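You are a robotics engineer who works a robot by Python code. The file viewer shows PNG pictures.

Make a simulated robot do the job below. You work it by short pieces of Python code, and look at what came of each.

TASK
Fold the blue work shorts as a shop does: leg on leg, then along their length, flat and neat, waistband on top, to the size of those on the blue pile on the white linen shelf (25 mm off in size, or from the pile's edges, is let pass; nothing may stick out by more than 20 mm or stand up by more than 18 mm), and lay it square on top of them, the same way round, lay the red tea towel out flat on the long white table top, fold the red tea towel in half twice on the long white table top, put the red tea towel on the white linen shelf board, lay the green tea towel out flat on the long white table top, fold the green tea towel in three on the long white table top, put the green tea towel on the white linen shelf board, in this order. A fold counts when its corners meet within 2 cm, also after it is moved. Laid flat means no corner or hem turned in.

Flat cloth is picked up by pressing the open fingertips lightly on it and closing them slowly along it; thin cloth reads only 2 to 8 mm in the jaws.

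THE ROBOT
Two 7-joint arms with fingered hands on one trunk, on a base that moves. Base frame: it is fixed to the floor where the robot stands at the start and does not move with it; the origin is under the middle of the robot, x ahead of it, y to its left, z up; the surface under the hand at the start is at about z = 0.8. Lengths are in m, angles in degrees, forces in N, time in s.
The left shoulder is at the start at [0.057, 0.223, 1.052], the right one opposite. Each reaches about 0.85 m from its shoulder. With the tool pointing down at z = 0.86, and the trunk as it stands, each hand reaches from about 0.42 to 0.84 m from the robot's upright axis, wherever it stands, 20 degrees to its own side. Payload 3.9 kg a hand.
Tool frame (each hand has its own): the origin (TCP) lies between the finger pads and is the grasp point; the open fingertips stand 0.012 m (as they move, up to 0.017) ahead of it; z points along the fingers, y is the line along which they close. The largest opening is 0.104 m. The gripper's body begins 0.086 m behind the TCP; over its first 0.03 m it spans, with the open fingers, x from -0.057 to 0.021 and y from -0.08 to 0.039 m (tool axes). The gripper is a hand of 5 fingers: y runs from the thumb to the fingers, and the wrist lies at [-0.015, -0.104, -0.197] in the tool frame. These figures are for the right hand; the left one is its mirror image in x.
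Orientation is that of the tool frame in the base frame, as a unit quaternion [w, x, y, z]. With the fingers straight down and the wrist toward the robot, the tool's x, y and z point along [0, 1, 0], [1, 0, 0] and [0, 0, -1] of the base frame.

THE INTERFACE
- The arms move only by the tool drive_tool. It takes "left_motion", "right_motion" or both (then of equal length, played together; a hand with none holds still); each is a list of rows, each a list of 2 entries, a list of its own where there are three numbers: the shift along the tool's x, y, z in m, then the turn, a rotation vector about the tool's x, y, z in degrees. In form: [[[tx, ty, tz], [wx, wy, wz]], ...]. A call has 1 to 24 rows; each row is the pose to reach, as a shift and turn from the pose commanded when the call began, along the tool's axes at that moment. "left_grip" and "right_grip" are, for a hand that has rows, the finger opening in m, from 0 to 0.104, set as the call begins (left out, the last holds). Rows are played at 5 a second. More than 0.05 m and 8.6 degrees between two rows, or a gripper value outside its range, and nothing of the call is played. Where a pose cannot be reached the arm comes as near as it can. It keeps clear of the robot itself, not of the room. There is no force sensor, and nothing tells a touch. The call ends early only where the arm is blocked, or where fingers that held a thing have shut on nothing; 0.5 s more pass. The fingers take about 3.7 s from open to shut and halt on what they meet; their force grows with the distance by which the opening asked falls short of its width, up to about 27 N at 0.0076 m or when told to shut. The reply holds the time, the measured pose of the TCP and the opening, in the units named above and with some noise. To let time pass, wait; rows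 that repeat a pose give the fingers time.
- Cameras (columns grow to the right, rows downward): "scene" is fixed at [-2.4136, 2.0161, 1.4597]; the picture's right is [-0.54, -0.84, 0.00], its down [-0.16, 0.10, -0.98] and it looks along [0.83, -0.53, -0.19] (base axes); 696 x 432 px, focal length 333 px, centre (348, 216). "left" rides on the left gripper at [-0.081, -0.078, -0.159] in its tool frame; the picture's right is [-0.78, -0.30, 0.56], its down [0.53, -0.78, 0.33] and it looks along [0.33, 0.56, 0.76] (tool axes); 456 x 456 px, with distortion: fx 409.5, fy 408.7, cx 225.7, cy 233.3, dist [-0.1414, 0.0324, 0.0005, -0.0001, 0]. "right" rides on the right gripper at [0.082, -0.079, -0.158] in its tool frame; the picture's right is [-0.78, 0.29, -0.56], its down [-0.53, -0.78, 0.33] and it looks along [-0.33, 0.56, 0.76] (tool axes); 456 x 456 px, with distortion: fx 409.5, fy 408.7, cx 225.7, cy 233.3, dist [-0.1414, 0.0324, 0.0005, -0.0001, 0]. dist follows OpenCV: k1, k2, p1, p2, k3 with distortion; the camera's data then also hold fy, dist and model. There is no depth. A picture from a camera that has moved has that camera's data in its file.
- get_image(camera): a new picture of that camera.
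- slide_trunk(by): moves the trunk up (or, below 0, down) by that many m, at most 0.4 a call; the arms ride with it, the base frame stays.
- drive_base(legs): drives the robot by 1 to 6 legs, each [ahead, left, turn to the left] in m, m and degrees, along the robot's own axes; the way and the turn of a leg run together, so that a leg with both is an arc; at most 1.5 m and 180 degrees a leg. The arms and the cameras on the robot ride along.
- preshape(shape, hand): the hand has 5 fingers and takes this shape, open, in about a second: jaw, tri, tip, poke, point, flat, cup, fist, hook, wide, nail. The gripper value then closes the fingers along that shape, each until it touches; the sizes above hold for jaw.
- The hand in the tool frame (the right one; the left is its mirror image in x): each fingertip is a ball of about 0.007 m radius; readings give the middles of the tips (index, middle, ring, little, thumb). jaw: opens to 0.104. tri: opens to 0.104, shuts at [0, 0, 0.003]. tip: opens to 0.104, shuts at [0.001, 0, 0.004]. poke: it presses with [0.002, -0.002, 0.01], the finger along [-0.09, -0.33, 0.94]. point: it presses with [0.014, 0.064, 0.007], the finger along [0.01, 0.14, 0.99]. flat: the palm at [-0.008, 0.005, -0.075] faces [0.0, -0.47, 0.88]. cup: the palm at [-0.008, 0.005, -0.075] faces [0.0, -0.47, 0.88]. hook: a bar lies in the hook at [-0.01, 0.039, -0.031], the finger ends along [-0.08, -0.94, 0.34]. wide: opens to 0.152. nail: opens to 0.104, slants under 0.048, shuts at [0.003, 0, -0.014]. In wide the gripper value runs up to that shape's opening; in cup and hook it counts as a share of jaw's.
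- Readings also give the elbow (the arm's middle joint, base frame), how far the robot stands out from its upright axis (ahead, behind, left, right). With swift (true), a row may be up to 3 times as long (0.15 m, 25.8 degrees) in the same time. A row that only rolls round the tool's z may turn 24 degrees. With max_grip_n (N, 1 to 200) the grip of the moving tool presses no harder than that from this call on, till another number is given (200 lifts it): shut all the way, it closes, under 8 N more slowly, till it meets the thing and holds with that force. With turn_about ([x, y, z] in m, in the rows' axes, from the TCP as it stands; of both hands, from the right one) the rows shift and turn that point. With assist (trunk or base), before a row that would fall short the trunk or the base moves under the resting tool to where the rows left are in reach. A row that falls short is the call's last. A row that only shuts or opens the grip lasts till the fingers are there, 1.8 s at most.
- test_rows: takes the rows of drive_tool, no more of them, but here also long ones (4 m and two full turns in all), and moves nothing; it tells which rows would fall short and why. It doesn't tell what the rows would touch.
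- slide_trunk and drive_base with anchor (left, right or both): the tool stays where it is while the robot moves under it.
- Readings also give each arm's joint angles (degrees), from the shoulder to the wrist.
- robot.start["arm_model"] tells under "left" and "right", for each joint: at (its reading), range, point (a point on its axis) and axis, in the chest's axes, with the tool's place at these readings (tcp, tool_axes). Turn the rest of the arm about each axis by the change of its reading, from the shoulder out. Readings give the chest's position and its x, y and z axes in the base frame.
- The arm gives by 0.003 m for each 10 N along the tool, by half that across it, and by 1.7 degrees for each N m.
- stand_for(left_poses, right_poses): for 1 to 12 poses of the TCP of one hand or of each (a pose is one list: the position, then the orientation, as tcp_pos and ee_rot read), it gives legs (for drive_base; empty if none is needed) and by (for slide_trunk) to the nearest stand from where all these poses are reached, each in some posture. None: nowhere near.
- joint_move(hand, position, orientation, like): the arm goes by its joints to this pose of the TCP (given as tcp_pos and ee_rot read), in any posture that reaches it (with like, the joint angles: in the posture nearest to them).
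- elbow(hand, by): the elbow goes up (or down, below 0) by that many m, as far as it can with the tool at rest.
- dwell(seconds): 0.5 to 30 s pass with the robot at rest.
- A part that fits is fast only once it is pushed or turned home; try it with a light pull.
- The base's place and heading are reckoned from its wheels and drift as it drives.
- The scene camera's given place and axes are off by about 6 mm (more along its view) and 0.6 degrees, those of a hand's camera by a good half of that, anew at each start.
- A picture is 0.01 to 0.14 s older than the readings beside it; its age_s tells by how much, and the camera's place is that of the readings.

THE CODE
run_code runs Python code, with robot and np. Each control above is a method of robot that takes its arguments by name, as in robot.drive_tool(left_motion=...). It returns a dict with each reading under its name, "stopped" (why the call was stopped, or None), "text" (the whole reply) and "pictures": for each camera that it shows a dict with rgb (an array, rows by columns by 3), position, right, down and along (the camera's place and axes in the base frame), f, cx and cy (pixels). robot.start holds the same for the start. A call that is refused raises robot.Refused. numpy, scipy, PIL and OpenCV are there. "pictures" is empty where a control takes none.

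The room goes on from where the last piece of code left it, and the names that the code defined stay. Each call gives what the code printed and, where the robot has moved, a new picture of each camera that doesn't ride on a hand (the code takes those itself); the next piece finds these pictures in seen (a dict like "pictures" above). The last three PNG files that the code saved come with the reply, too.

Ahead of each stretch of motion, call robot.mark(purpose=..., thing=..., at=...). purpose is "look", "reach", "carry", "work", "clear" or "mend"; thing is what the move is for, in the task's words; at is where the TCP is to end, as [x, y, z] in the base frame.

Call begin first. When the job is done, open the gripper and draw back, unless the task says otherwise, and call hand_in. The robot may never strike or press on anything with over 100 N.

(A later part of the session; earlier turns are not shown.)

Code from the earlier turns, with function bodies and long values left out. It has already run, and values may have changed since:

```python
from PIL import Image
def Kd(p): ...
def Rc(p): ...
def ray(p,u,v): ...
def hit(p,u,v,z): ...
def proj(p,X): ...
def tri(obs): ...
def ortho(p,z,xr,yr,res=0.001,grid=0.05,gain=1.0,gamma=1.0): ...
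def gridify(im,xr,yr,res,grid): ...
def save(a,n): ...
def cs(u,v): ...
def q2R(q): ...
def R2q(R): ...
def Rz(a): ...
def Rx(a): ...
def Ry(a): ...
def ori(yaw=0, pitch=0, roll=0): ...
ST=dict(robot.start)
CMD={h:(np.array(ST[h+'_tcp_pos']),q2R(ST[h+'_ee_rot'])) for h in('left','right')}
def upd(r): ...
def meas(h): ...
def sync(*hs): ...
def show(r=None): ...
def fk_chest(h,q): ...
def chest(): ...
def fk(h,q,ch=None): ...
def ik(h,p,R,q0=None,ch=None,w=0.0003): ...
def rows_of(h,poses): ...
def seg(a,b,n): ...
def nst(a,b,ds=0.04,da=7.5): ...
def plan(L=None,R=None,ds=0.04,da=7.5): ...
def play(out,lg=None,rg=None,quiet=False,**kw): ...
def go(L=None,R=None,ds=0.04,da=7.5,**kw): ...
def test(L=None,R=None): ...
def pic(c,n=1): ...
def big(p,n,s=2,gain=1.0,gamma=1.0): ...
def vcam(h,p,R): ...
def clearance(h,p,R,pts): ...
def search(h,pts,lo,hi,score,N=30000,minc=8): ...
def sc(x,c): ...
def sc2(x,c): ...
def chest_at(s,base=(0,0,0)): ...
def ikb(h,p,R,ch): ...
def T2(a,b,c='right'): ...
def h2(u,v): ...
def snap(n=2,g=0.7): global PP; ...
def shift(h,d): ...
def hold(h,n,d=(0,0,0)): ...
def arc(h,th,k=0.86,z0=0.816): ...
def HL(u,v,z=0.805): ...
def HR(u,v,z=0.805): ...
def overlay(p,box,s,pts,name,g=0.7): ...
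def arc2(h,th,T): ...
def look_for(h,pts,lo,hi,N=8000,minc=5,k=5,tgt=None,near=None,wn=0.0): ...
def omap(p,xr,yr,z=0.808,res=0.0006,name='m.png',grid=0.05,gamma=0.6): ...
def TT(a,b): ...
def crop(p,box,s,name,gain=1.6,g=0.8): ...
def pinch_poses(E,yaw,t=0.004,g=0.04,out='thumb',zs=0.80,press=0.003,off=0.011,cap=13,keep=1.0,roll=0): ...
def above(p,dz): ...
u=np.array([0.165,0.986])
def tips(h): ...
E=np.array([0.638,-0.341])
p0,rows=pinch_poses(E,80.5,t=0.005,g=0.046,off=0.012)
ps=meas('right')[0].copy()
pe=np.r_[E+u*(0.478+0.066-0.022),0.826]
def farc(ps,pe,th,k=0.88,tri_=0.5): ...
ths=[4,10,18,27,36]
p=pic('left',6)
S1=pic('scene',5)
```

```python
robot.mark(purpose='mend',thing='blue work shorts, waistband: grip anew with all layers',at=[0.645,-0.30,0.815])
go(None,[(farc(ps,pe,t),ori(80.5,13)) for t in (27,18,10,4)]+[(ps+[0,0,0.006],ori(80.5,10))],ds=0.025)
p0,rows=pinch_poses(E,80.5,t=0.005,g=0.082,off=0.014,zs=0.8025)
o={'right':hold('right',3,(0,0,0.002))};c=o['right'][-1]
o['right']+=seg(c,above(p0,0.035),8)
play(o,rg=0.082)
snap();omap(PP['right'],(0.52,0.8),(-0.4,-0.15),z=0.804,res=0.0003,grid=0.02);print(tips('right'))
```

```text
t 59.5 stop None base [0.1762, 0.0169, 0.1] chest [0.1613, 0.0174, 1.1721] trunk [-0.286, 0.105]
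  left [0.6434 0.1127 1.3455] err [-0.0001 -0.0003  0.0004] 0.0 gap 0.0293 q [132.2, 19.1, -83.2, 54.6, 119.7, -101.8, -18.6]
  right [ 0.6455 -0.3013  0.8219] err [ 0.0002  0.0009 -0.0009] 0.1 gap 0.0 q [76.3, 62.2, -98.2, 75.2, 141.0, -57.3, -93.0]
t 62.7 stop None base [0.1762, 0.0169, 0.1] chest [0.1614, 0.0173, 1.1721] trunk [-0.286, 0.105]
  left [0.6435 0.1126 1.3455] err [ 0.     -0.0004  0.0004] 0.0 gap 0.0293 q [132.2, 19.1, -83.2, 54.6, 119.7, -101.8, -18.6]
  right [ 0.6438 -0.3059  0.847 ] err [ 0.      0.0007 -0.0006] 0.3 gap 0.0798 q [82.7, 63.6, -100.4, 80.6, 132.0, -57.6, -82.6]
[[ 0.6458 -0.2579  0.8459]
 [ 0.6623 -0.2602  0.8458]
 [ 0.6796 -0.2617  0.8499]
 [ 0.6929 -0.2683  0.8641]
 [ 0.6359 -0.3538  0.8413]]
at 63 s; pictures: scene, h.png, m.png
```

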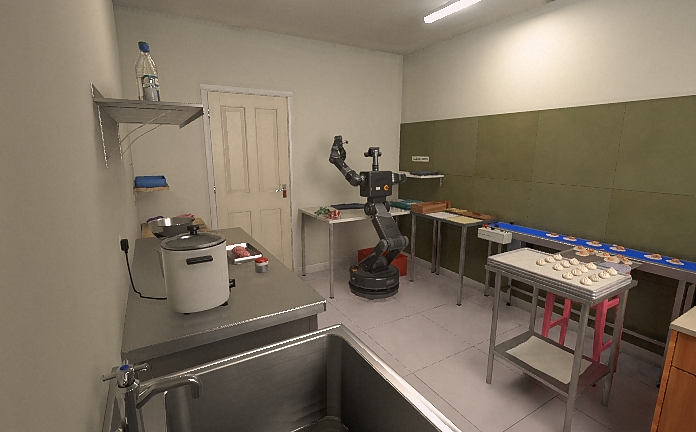

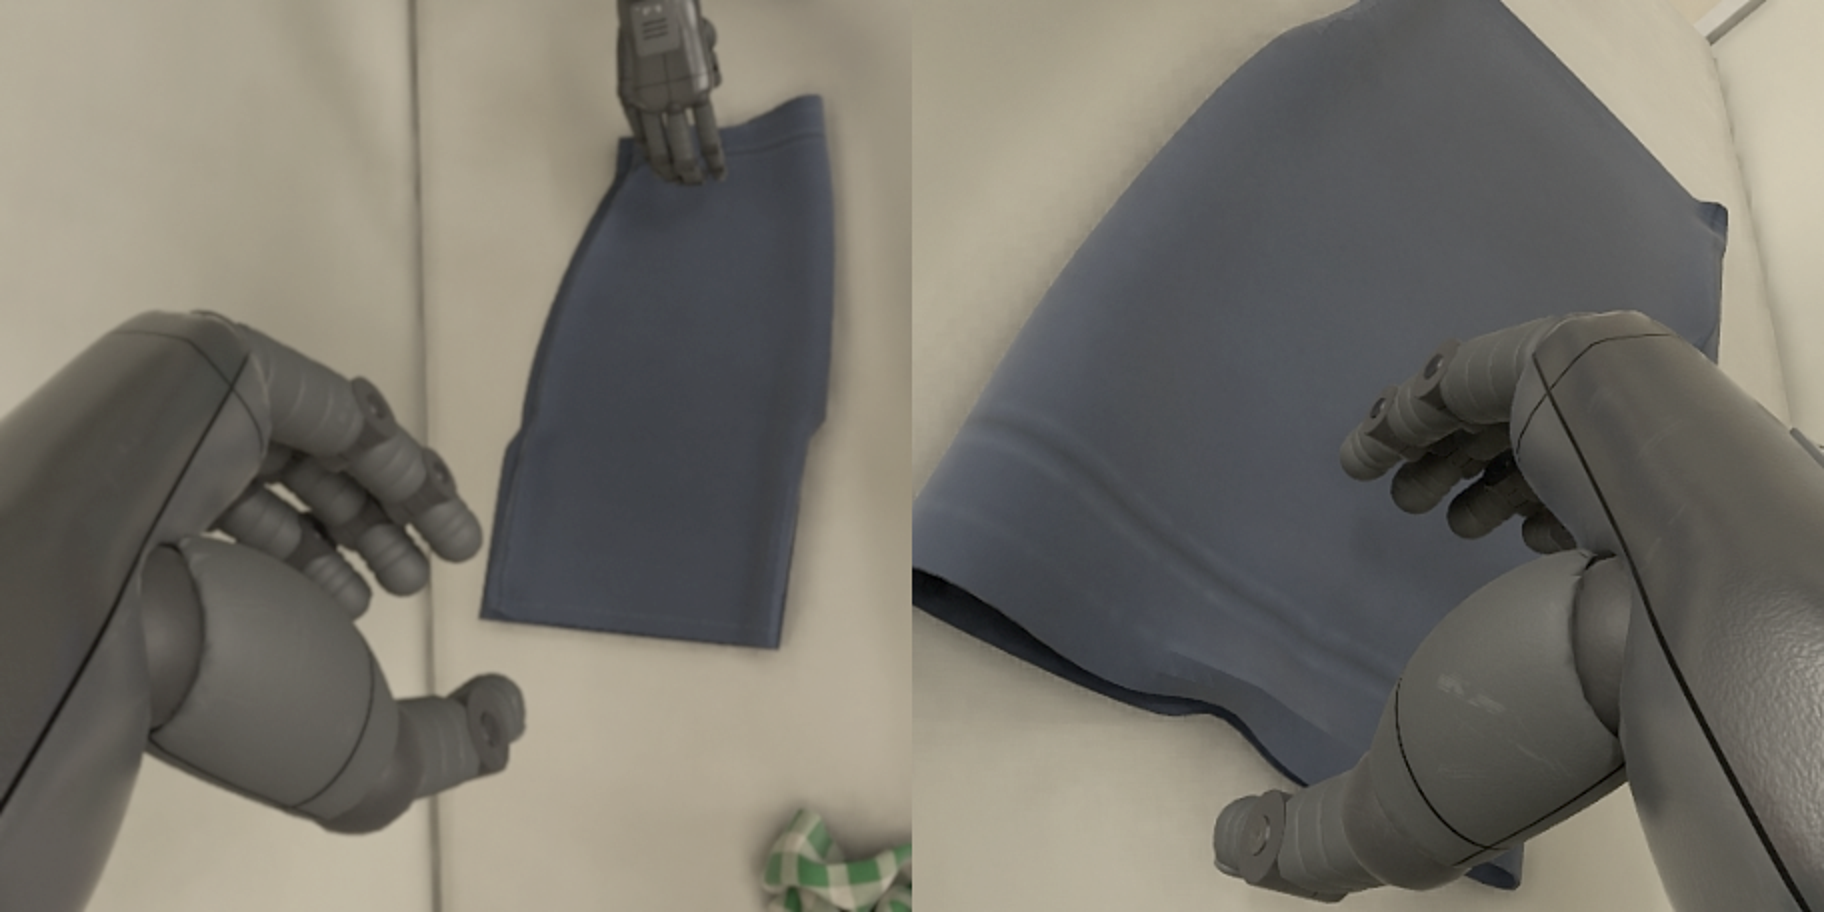

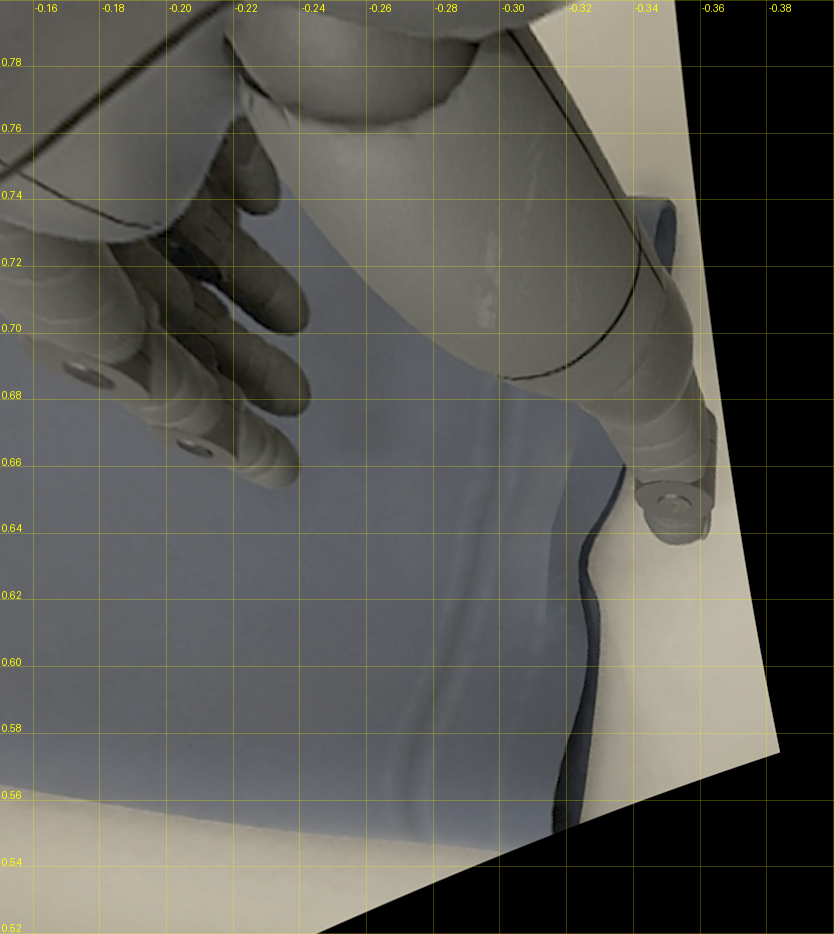

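```python
E=np.array([0.668,-0.341])
p0,rows=pinch_poses(E,80.5,t=0.005,g=0.076,off=0.012,zs=0.8025,press=0.003,cap=10)
go(None,[above(p0,0.014),p0],ds=[0.025,0.006],rg=0.076);print(tips('right'))
play({'right':rows},rg=0.0,max_grip_n=15);print(tips('right'))
snap();
```

```text
t 64.2 stop None base [0.1762, 0.0169, 0.1] chest [0.1609, 0.0178, 1.1727] trunk [-0.286, 0.105]
  left [0.6432 0.113  1.3455] err [-0.0003  0.      0.0004] 0.1 gap 0.0293 q [132.1, 19.2, -83.2, 54.7, 119.7, -101.7, -18.5]
  right [ 0.674  -0.3069  0.8141] err [0.0004 0.0007 0.0015] 0.4 gap 0.0762 q [78.9, 56.3, -100.3, 68.8, 135.5, -58.2, -88.8]
[[ 0.6761 -0.2615  0.8124]
 [ 0.6927 -0.2638  0.8125]
 [ 0.7097 -0.2664  0.8179]
 [ 0.7225 -0.2722  0.8299]
 [ 0.6659 -0.353   0.8086]]
t 67.3 stop None base [0.1762, 0.0169, 0.1] chest [0.1597, 0.0179, 1.1727] trunk [-0.286, 0.105]
  left [0.6421 0.1129 1.3458] err [-0.0014 -0.0001  0.0007] 0.1 gap 0.0293 q [132.1, 19.1, -83.2, 54.6, 119.7, -101.8, -18.6]
  right [ 0.6808 -0.2733  0.8174] err [ 0.0013 -0.0008  0.0062] 0.6 gap 0.0067 q [75.4, 54.6, -96.2, 68.3, 139.7, -57.5, -91.1]
[[ 0.6764 -0.2668  0.8132]
 [ 0.6926 -0.2702  0.8124]
 [ 0.7081 -0.2767  0.8161]
 [ 0.7232 -0.2797  0.8292]
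 [ 0.6773 -0.2986  0.8088]]
at 68 s; pictures: scene, h.png
```

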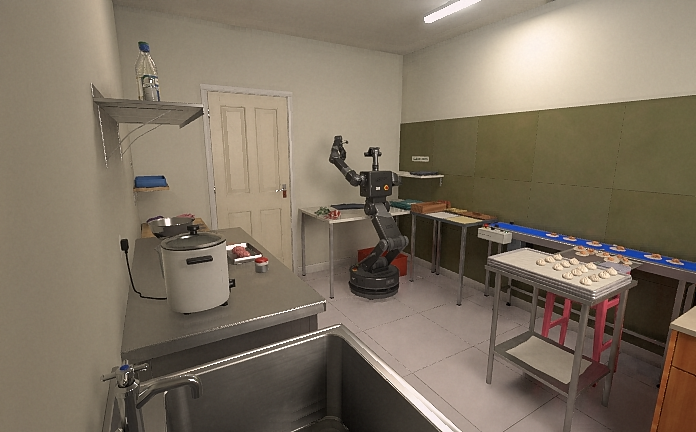

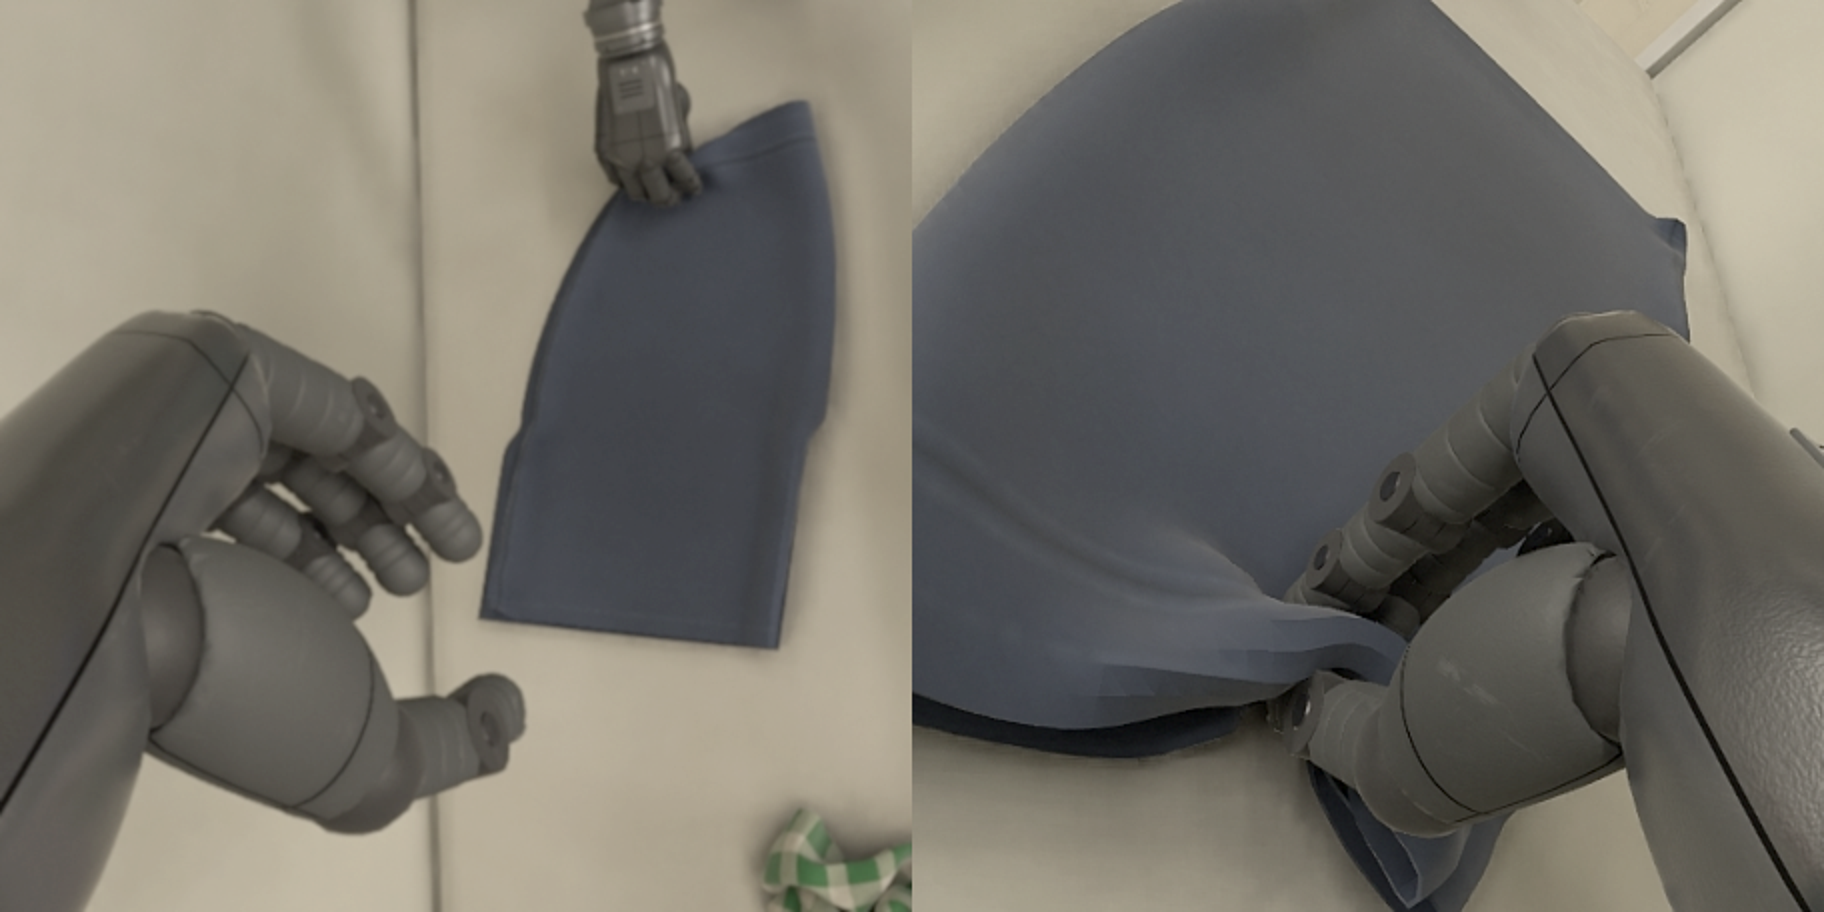

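```python
robot.mark(purpose='work',thing='blue work shorts: fold waistband over the legs',at=[0.745,0.12,0.835])
ps=meas('right')[0].copy()
pe=np.r_[E+u*0.467,0.832]
ths=[4,10,18,27,36,48]
go(None,[(farc(ps,pe,t),ori(80.5,10-t/6)) for t in ths],ds=0.03)
snap();
```

```text
t 69.8 stop None base [0.1762, 0.0169, 0.1] chest [0.1621, 0.018, 1.1717] trunk [-0.286, 0.105]
  left [0.6438 0.113  1.3455] err [0.0003 0.     0.0004] 0.0 gap 0.0293 q [132.3, 19.1, -83.2, 54.6, 119.7, -101.9, -18.5]
  right [ 0.6951 -0.1887  0.9311] err [ 0.0005  0.0004 -0.0006] 0.2 gap 0.0 q [95.8, 49.6, -103.5, 82.3, 128.1, -56.4, -61.8]
at 70 s; pictures: scene, h.png
```

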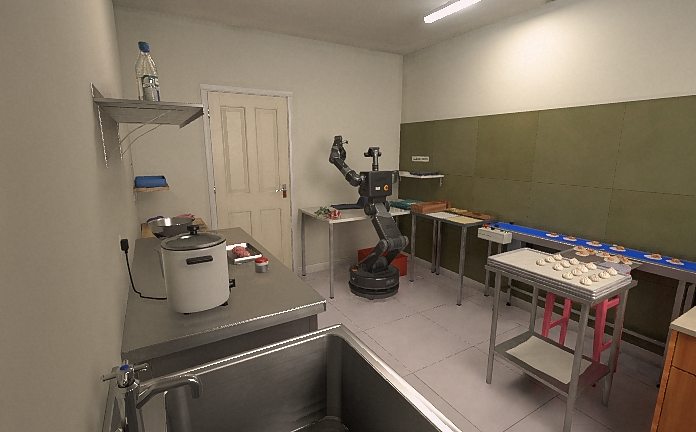

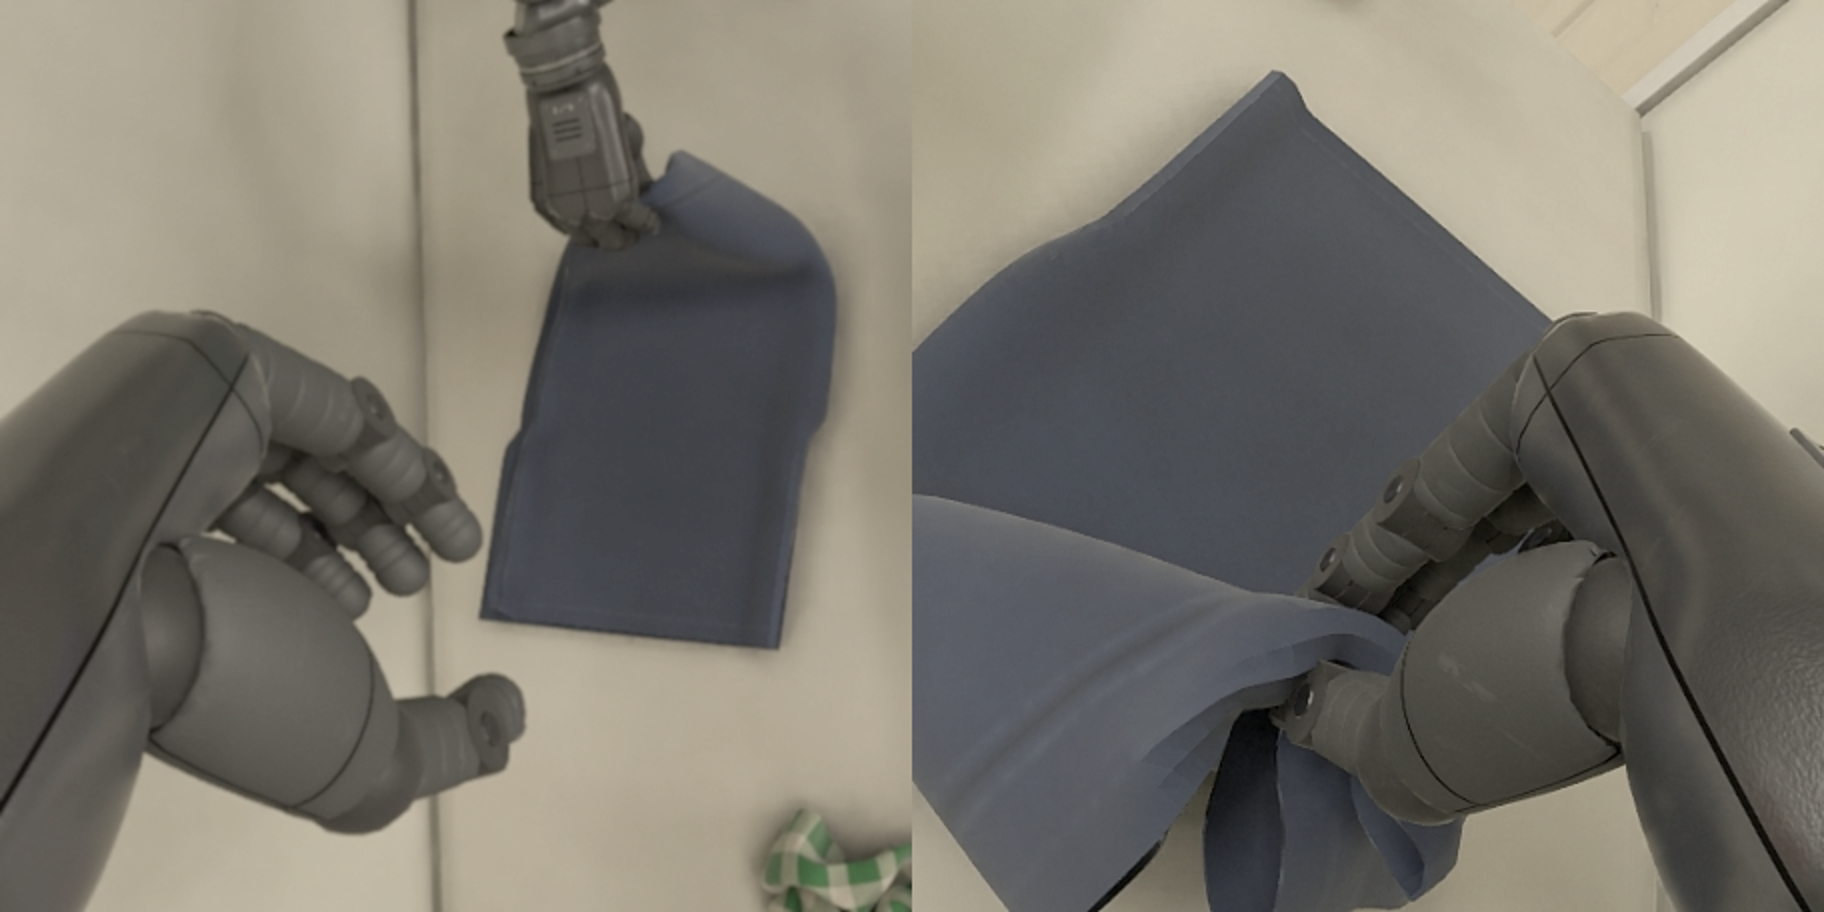

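```python
ths=[60,75,90,105,120,135]
o=plan(None,[(farc(ps,pe,t,k=0.95),ori(80.5,max(-8,10-t/6))) for t in ths],ds=0.035)
r=test(None,o['right']+[(pe,ori(80.5,-8))])
if r['text'].startswith('every'):
    play(o);snap(3);omap(PP['left'],(0.48,1.02),(-0.3,0.3),z=0.815);print(tips('right'))
```

```text
every row is in reach
right fingertips at the last pose, as now bent (base frame): [[0.743, 0.122, 0.827], [0.758, 0.118, 0.826], [0.774, 0.115, 0.831], [0.79, 0.116, 0.843], [0.744, 0.102, 0.83]]
t 73.5 stop None base [0.1762, 0.0169, 0.1] chest [0.1627, 0.0192, 1.1715] trunk [-0.286, 0.105]
  left [0.6437 0.1145 1.3454] err [0.0002 0.0015 0.0003] 0.2 gap 0.0293 q [132.4, 19.1, -83.1, 54.7, 119.8, -101.9, -18.4]
  right [0.7337 0.0419 0.9421] err [ 0.0014  0.0003 -0.0011] 0.1 gap 0.0 q [99.1, 11.1, -106.5, 62.5, 120.6, -55.7, -38.1]
[[0.7299 0.0435 0.9385]
 [0.7444 0.0396 0.9371]
 [0.7623 0.0375 0.9421]
 [0.7767 0.039  0.953 ]
 [0.7306 0.0249 0.9413]]
at 74 s; pictures: scene, h.png, m.png
```

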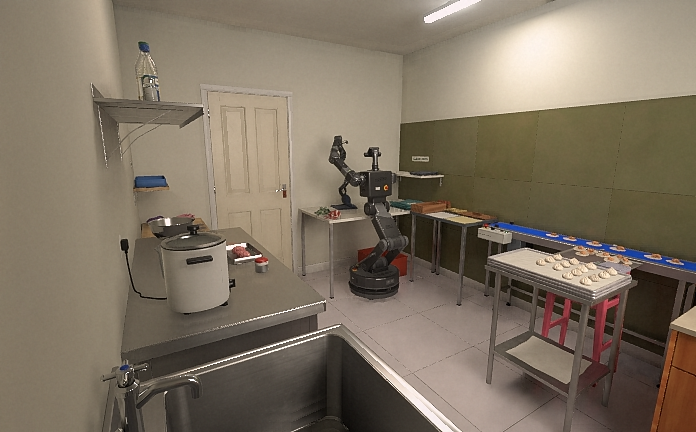

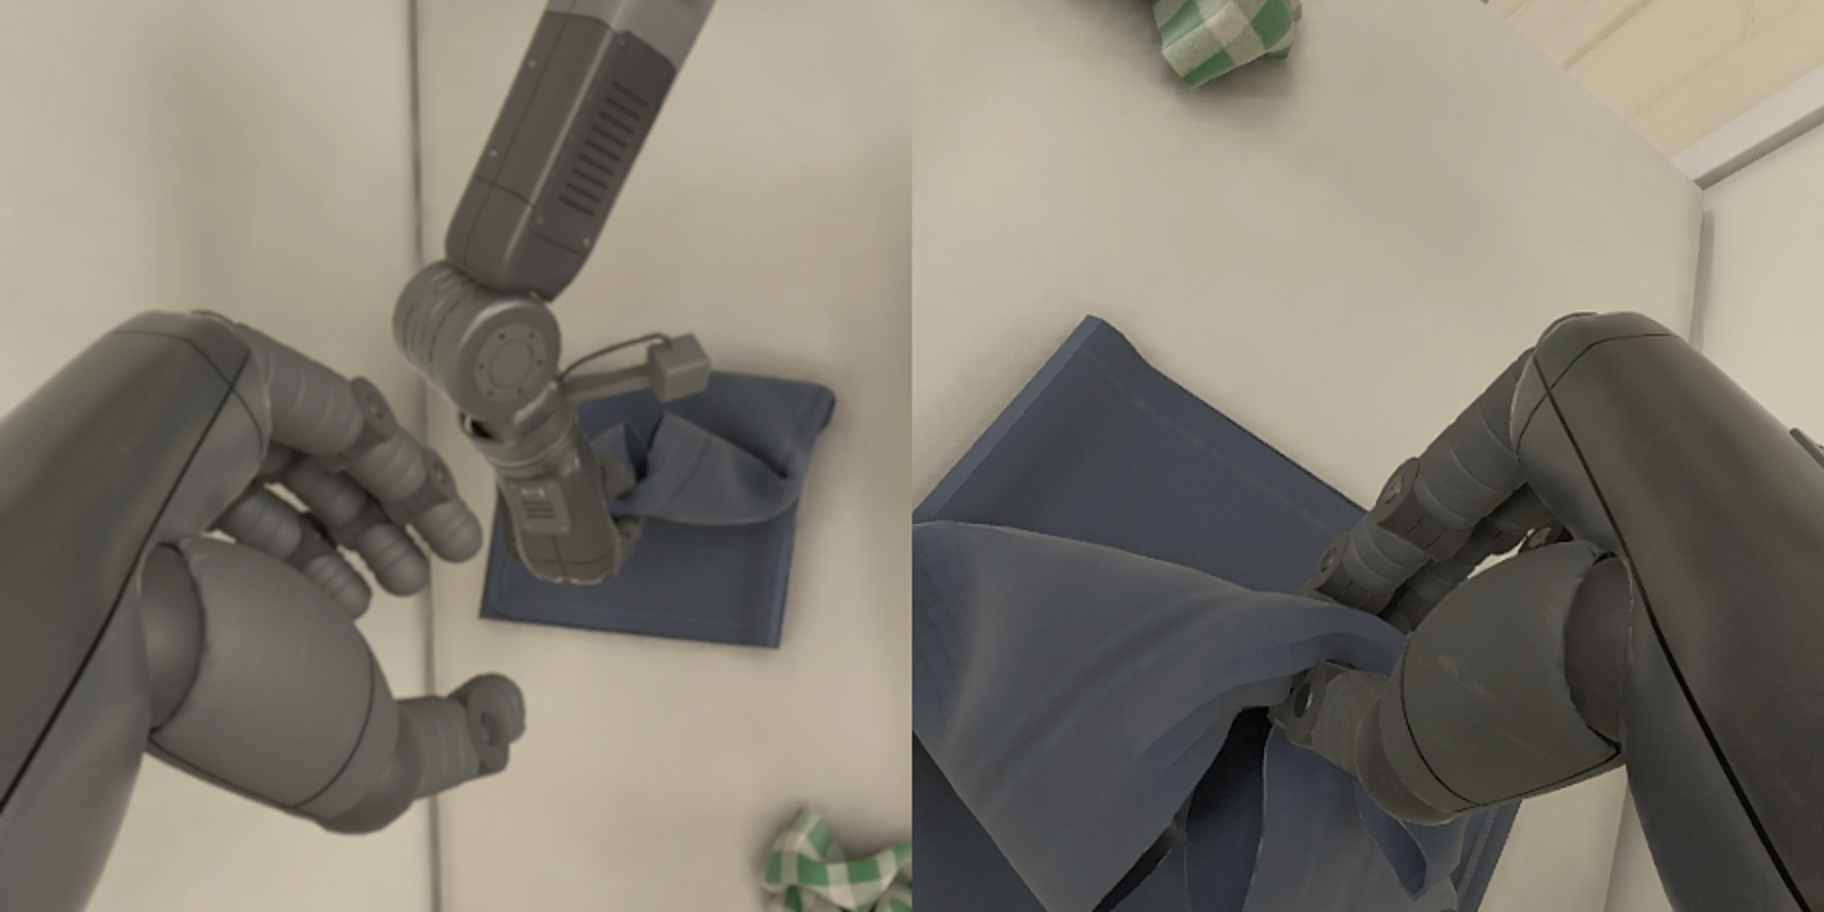

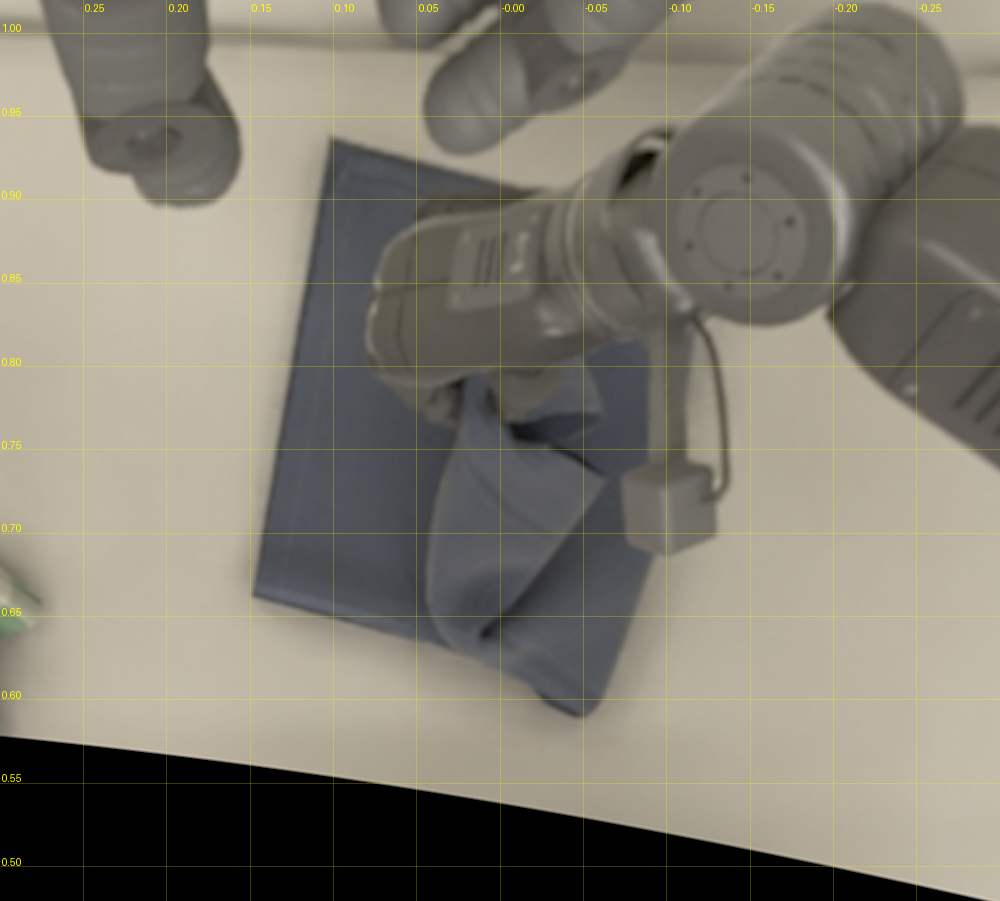

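```python
ths=[147,158,168]
go(None,[(farc(ps,pe,t,k=1.0,tri_=0.3),ori(80.5-(t-135)/45*10,-8)) for t in ths]+[(pe+[0,0,0.006],ori(70,-8))],ds=0.025)
snap(3);omap(PP['left'],(0.48,1.02),(-0.3,0.3),z=0.815);print(tips('right'))
```

```text
t 75.8 stop None base [0.1762, 0.0169, 0.1] chest [0.1623, 0.02, 1.1724] trunk [-0.286, 0.105]
  left [0.6435 0.1153 1.3453] err [0.     0.0023 0.0002] 0.0 gap 0.0293 q [132.2, 19.2, -83.2, 55.0, 119.7, -101.8, -18.3]
  right [0.7464 0.1203 0.8375] err [ 0.0013  0.0008 -0.0005] 0.2 gap 0.0 q [85.1, -4.0, -104.4, 44.0, 108.7, -48.5, -28.3]
[[0.7428 0.1227 0.8341]
 [0.7565 0.1161 0.8325]
 [0.7737 0.1107 0.8375]
 [0.7881 0.1095 0.8483]
 [0.741  0.1038 0.8364]]
at 76 s; pictures: scene, h.png, m.png
```

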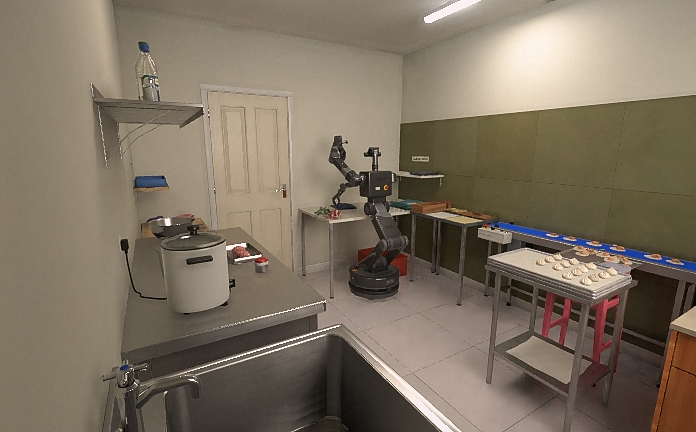

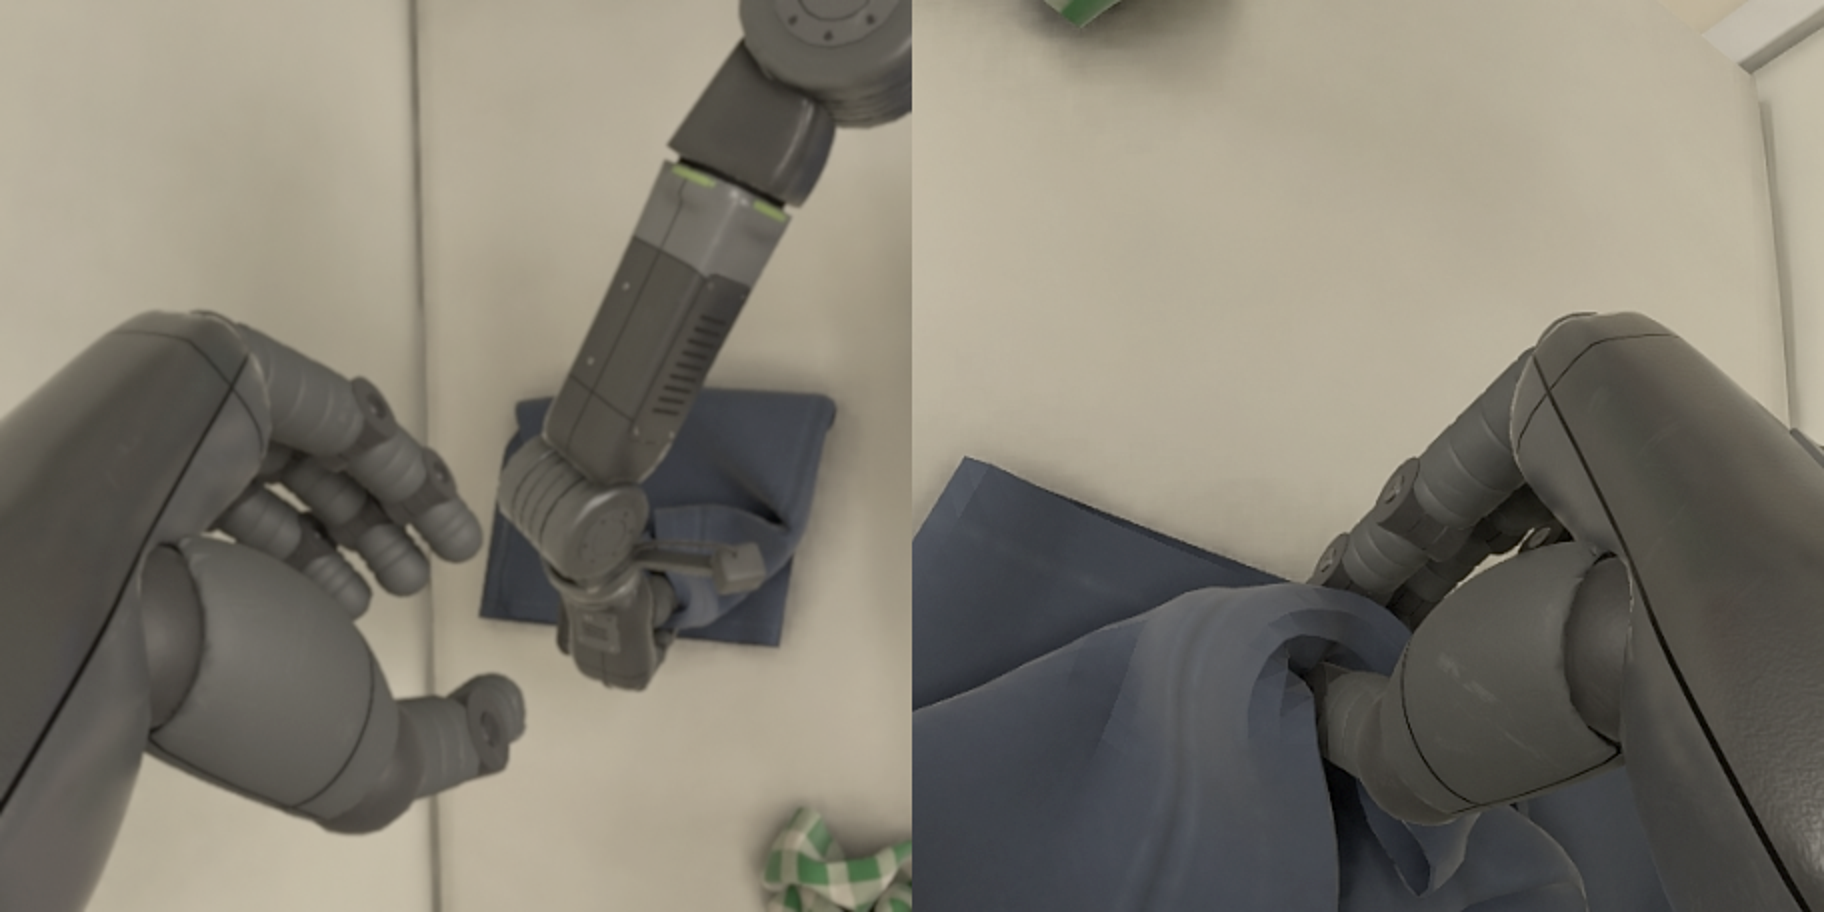

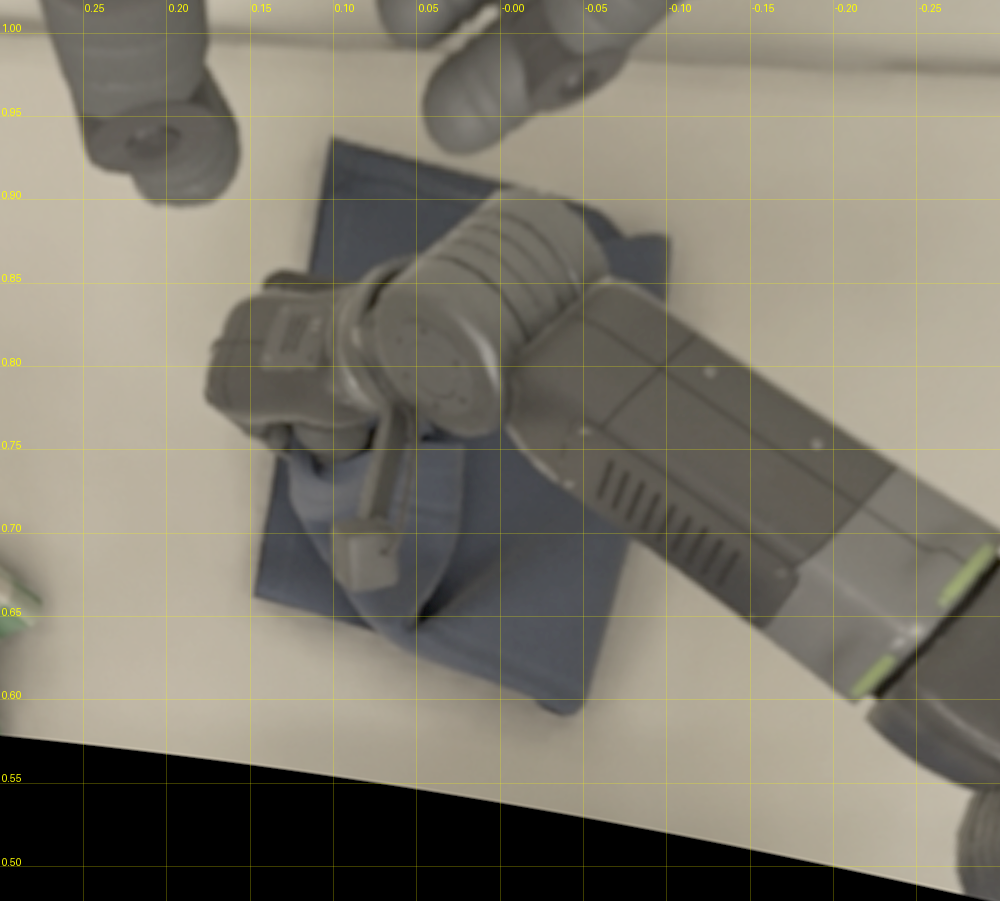

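```python
U3=np.r_[u,0]
go(None,[(CMD['right'][0]+U3*0.017+[0,0,-0.002],ori(76,-5))],ds=0.01,quiet=True)
o={'right':seg(CMD['right'],(CMD['right'][0]+U3*0.03+[0,0,0.0],ori(80,5)),8)}
play(o,rg=0.05);print(tips('right'))
snap(2);
```

```text
t 78.8 stop None base [0.1762, 0.0169, 0.1] chest [0.1624, 0.02, 1.1718] trunk [-0.286, 0.105]
  left [0.6436 0.1153 1.3453] err [0.0001 0.0023 0.0002] 0.2 gap 0.0293 q [132.3, 19.2, -83.2, 54.8, 119.7, -101.9, -18.4]
  right [0.7545 0.1665 0.8343] err [ 0.0017  0.0007 -0.0017] 0.4 gap 0.05 q [76.8, -8.9, -88.3, 30.9, 112.1, -49.4, -54.6]
[[0.7548 0.1986 0.8338]
 [0.7714 0.1961 0.8334]
 [0.7869 0.1929 0.8365]
 [0.8029 0.192  0.8498]
 [0.7483 0.1342 0.8288]]
at 79 s; pictures: scene, h.png
```

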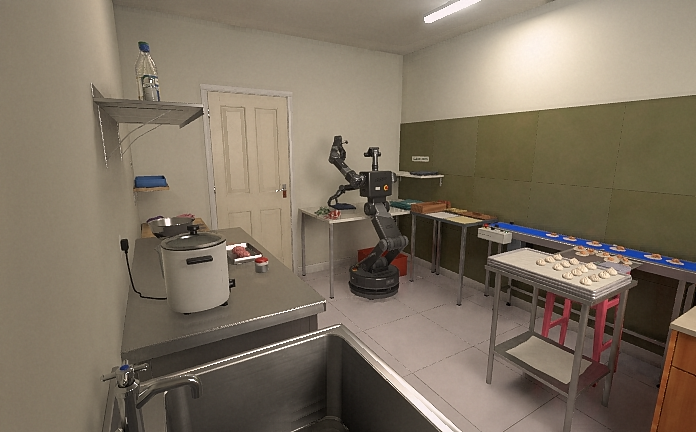

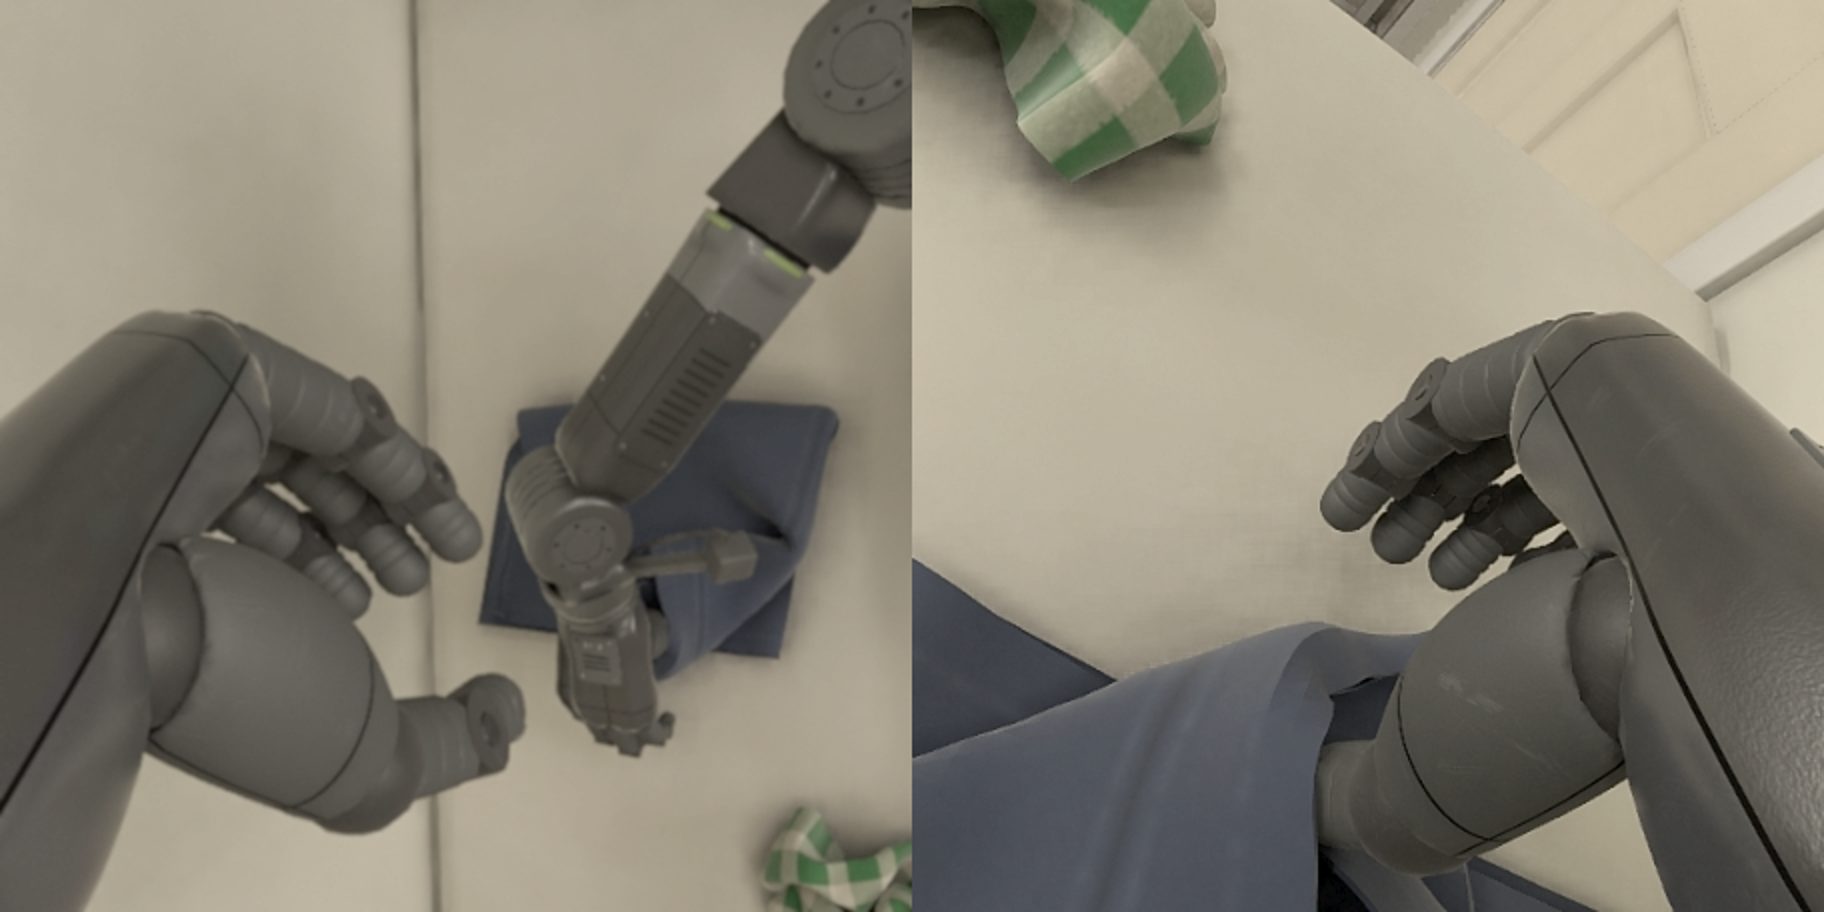

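```python
def at_tip(h,i,X,R):
    return (np.array(X,float)-R@np.array(ST[h+'_fingertips'][i]),R)
W=[at_tip('right',4,(0.72,0.135,0.832),ori(90,12)),at_tip('right',4,(0.69,0.155,0.836),ori(95,20))]
r=test(None,W)
go(None,W,ds=0.012);print(tips('right'));snap(2);
```

```text
every row is in reach
right fingertips at the last pose, as now bent (base frame): [[0.681, 0.216, 0.856], [0.698, 0.218, 0.856], [0.714, 0.218, 0.859], [0.73, 0.218, 0.872], [0.692, 0.156, 0.835]]
t 80.8 stop None base [0.1762, 0.0169, 0.1] chest [0.1623, 0.0197, 1.1715] trunk [-0.286, 0.105]
  left [0.6435 0.115  1.3454] err [0.     0.002  0.0003] 0.2 gap 0.0293 q [132.4, 19.1, -83.1, 54.6, 119.7, -101.9, -18.4]
  right [0.6897 0.1855 0.849 ] err [ 0.002   0.0003 -0.0009] 0.4 gap 0.0493 q [70.1, 0.7, -80.4, 49.4, 119.5, -49.9, -69.9]
[[0.6817 0.2157 0.8566]
 [0.6984 0.2177 0.8564]
 [0.7142 0.2178 0.8593]
 [0.7302 0.2177 0.8727]
 [0.6909 0.1561 0.8358]]
at 81 s; pictures: scene, h.png
```

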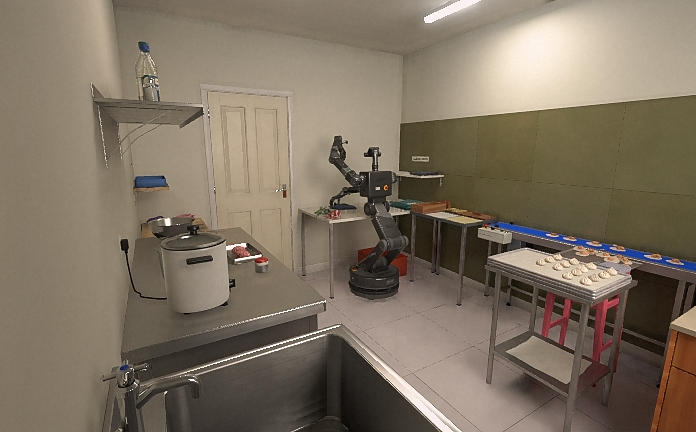

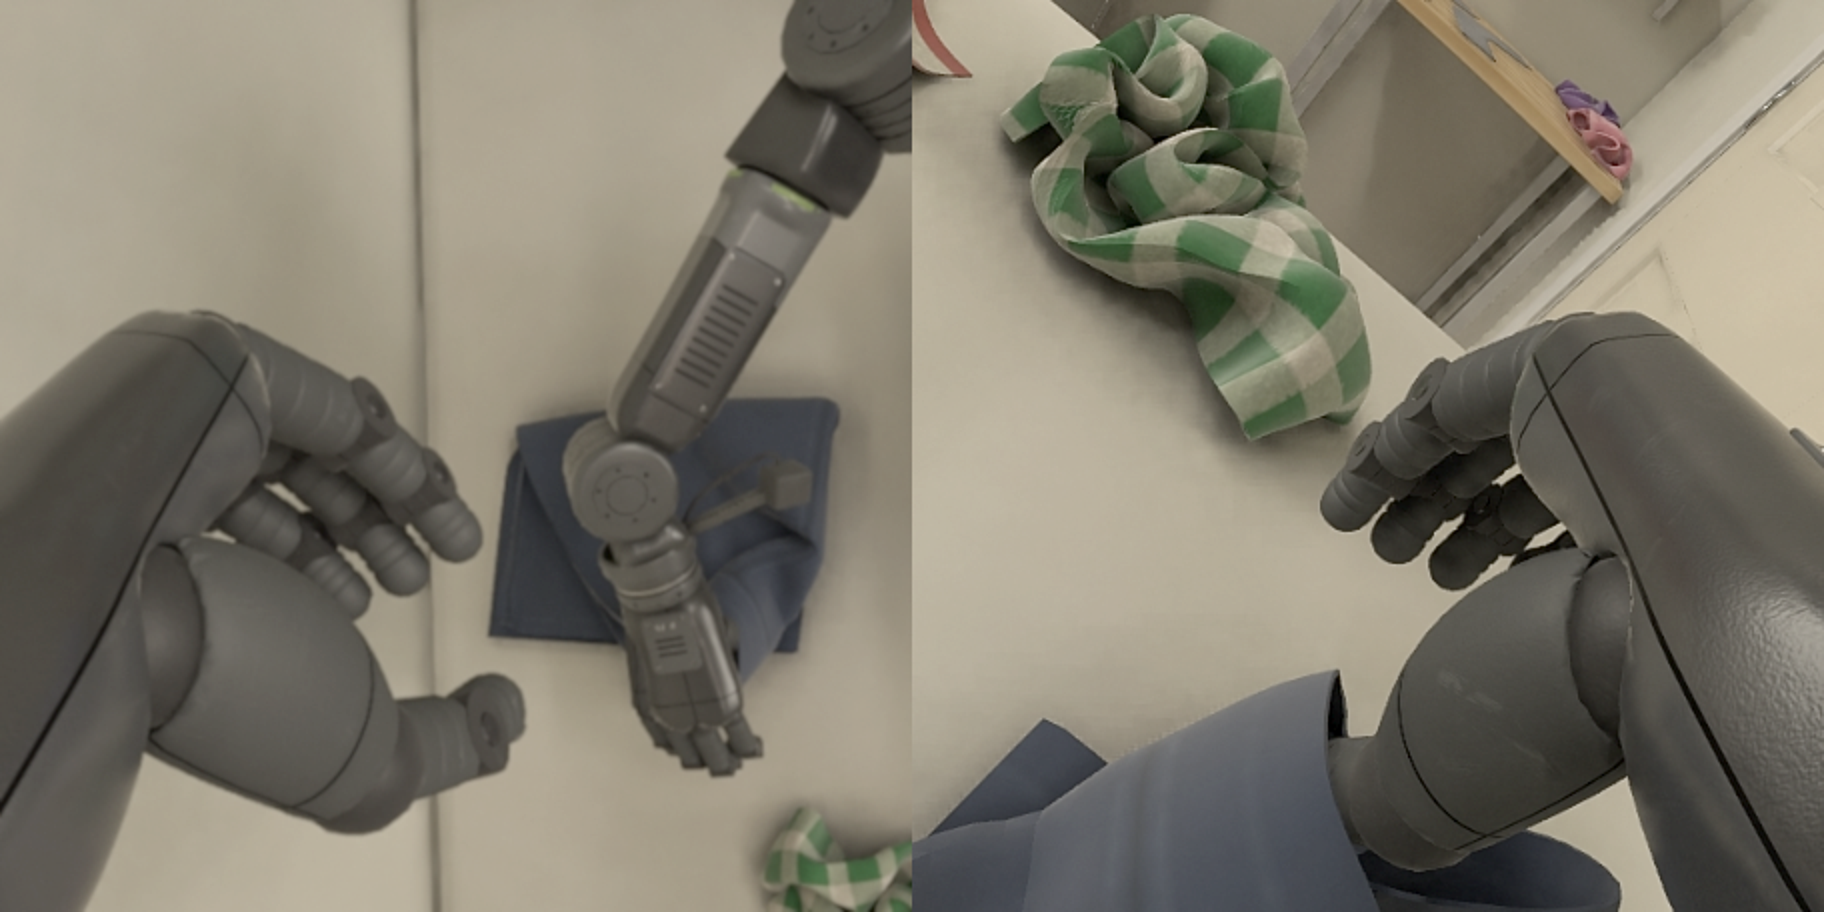

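```python
robot.mark(purpose='clear',thing='blue work shorts',at=[0.72,0.2,0.95])
W=[at_tip('right',4,(0.725,0.165,0.845),ori(85,15)),at_tip('right',4,(0.73,0.185,0.885),ori(80,12)),at_tip('right',4,(0.72,0.19,0.94),ori(75,12))]
go(None,W,ds=0.015);print(tips('right'));snap(2);
```

```text
t 84.0 stop None base [0.1762, 0.0169, 0.1] chest [0.1622, 0.0199, 1.1718] trunk [-0.286, 0.105]
  left [0.6435 0.1152 1.3453] err [0.     0.0022 0.0002] 0.0 gap 0.0293 q [132.3, 19.1, -83.2, 54.7, 119.7, -101.9, -18.4]
  right [0.7309 0.2203 0.9476] err [ 0.0017  0.0008 -0.0015] 0.3 gap 0.0495 q [87.7, -3.7, -91.8, 52.9, 108.4, -40.6, -28.7]
[[0.7338 0.2521 0.9509]
 [0.7502 0.2483 0.9505]
 [0.7652 0.2435 0.9536]
 [0.7807 0.2397 0.9671]
 [0.7225 0.19   0.9384]]
at 84 s; pictures: scene, h.png
```

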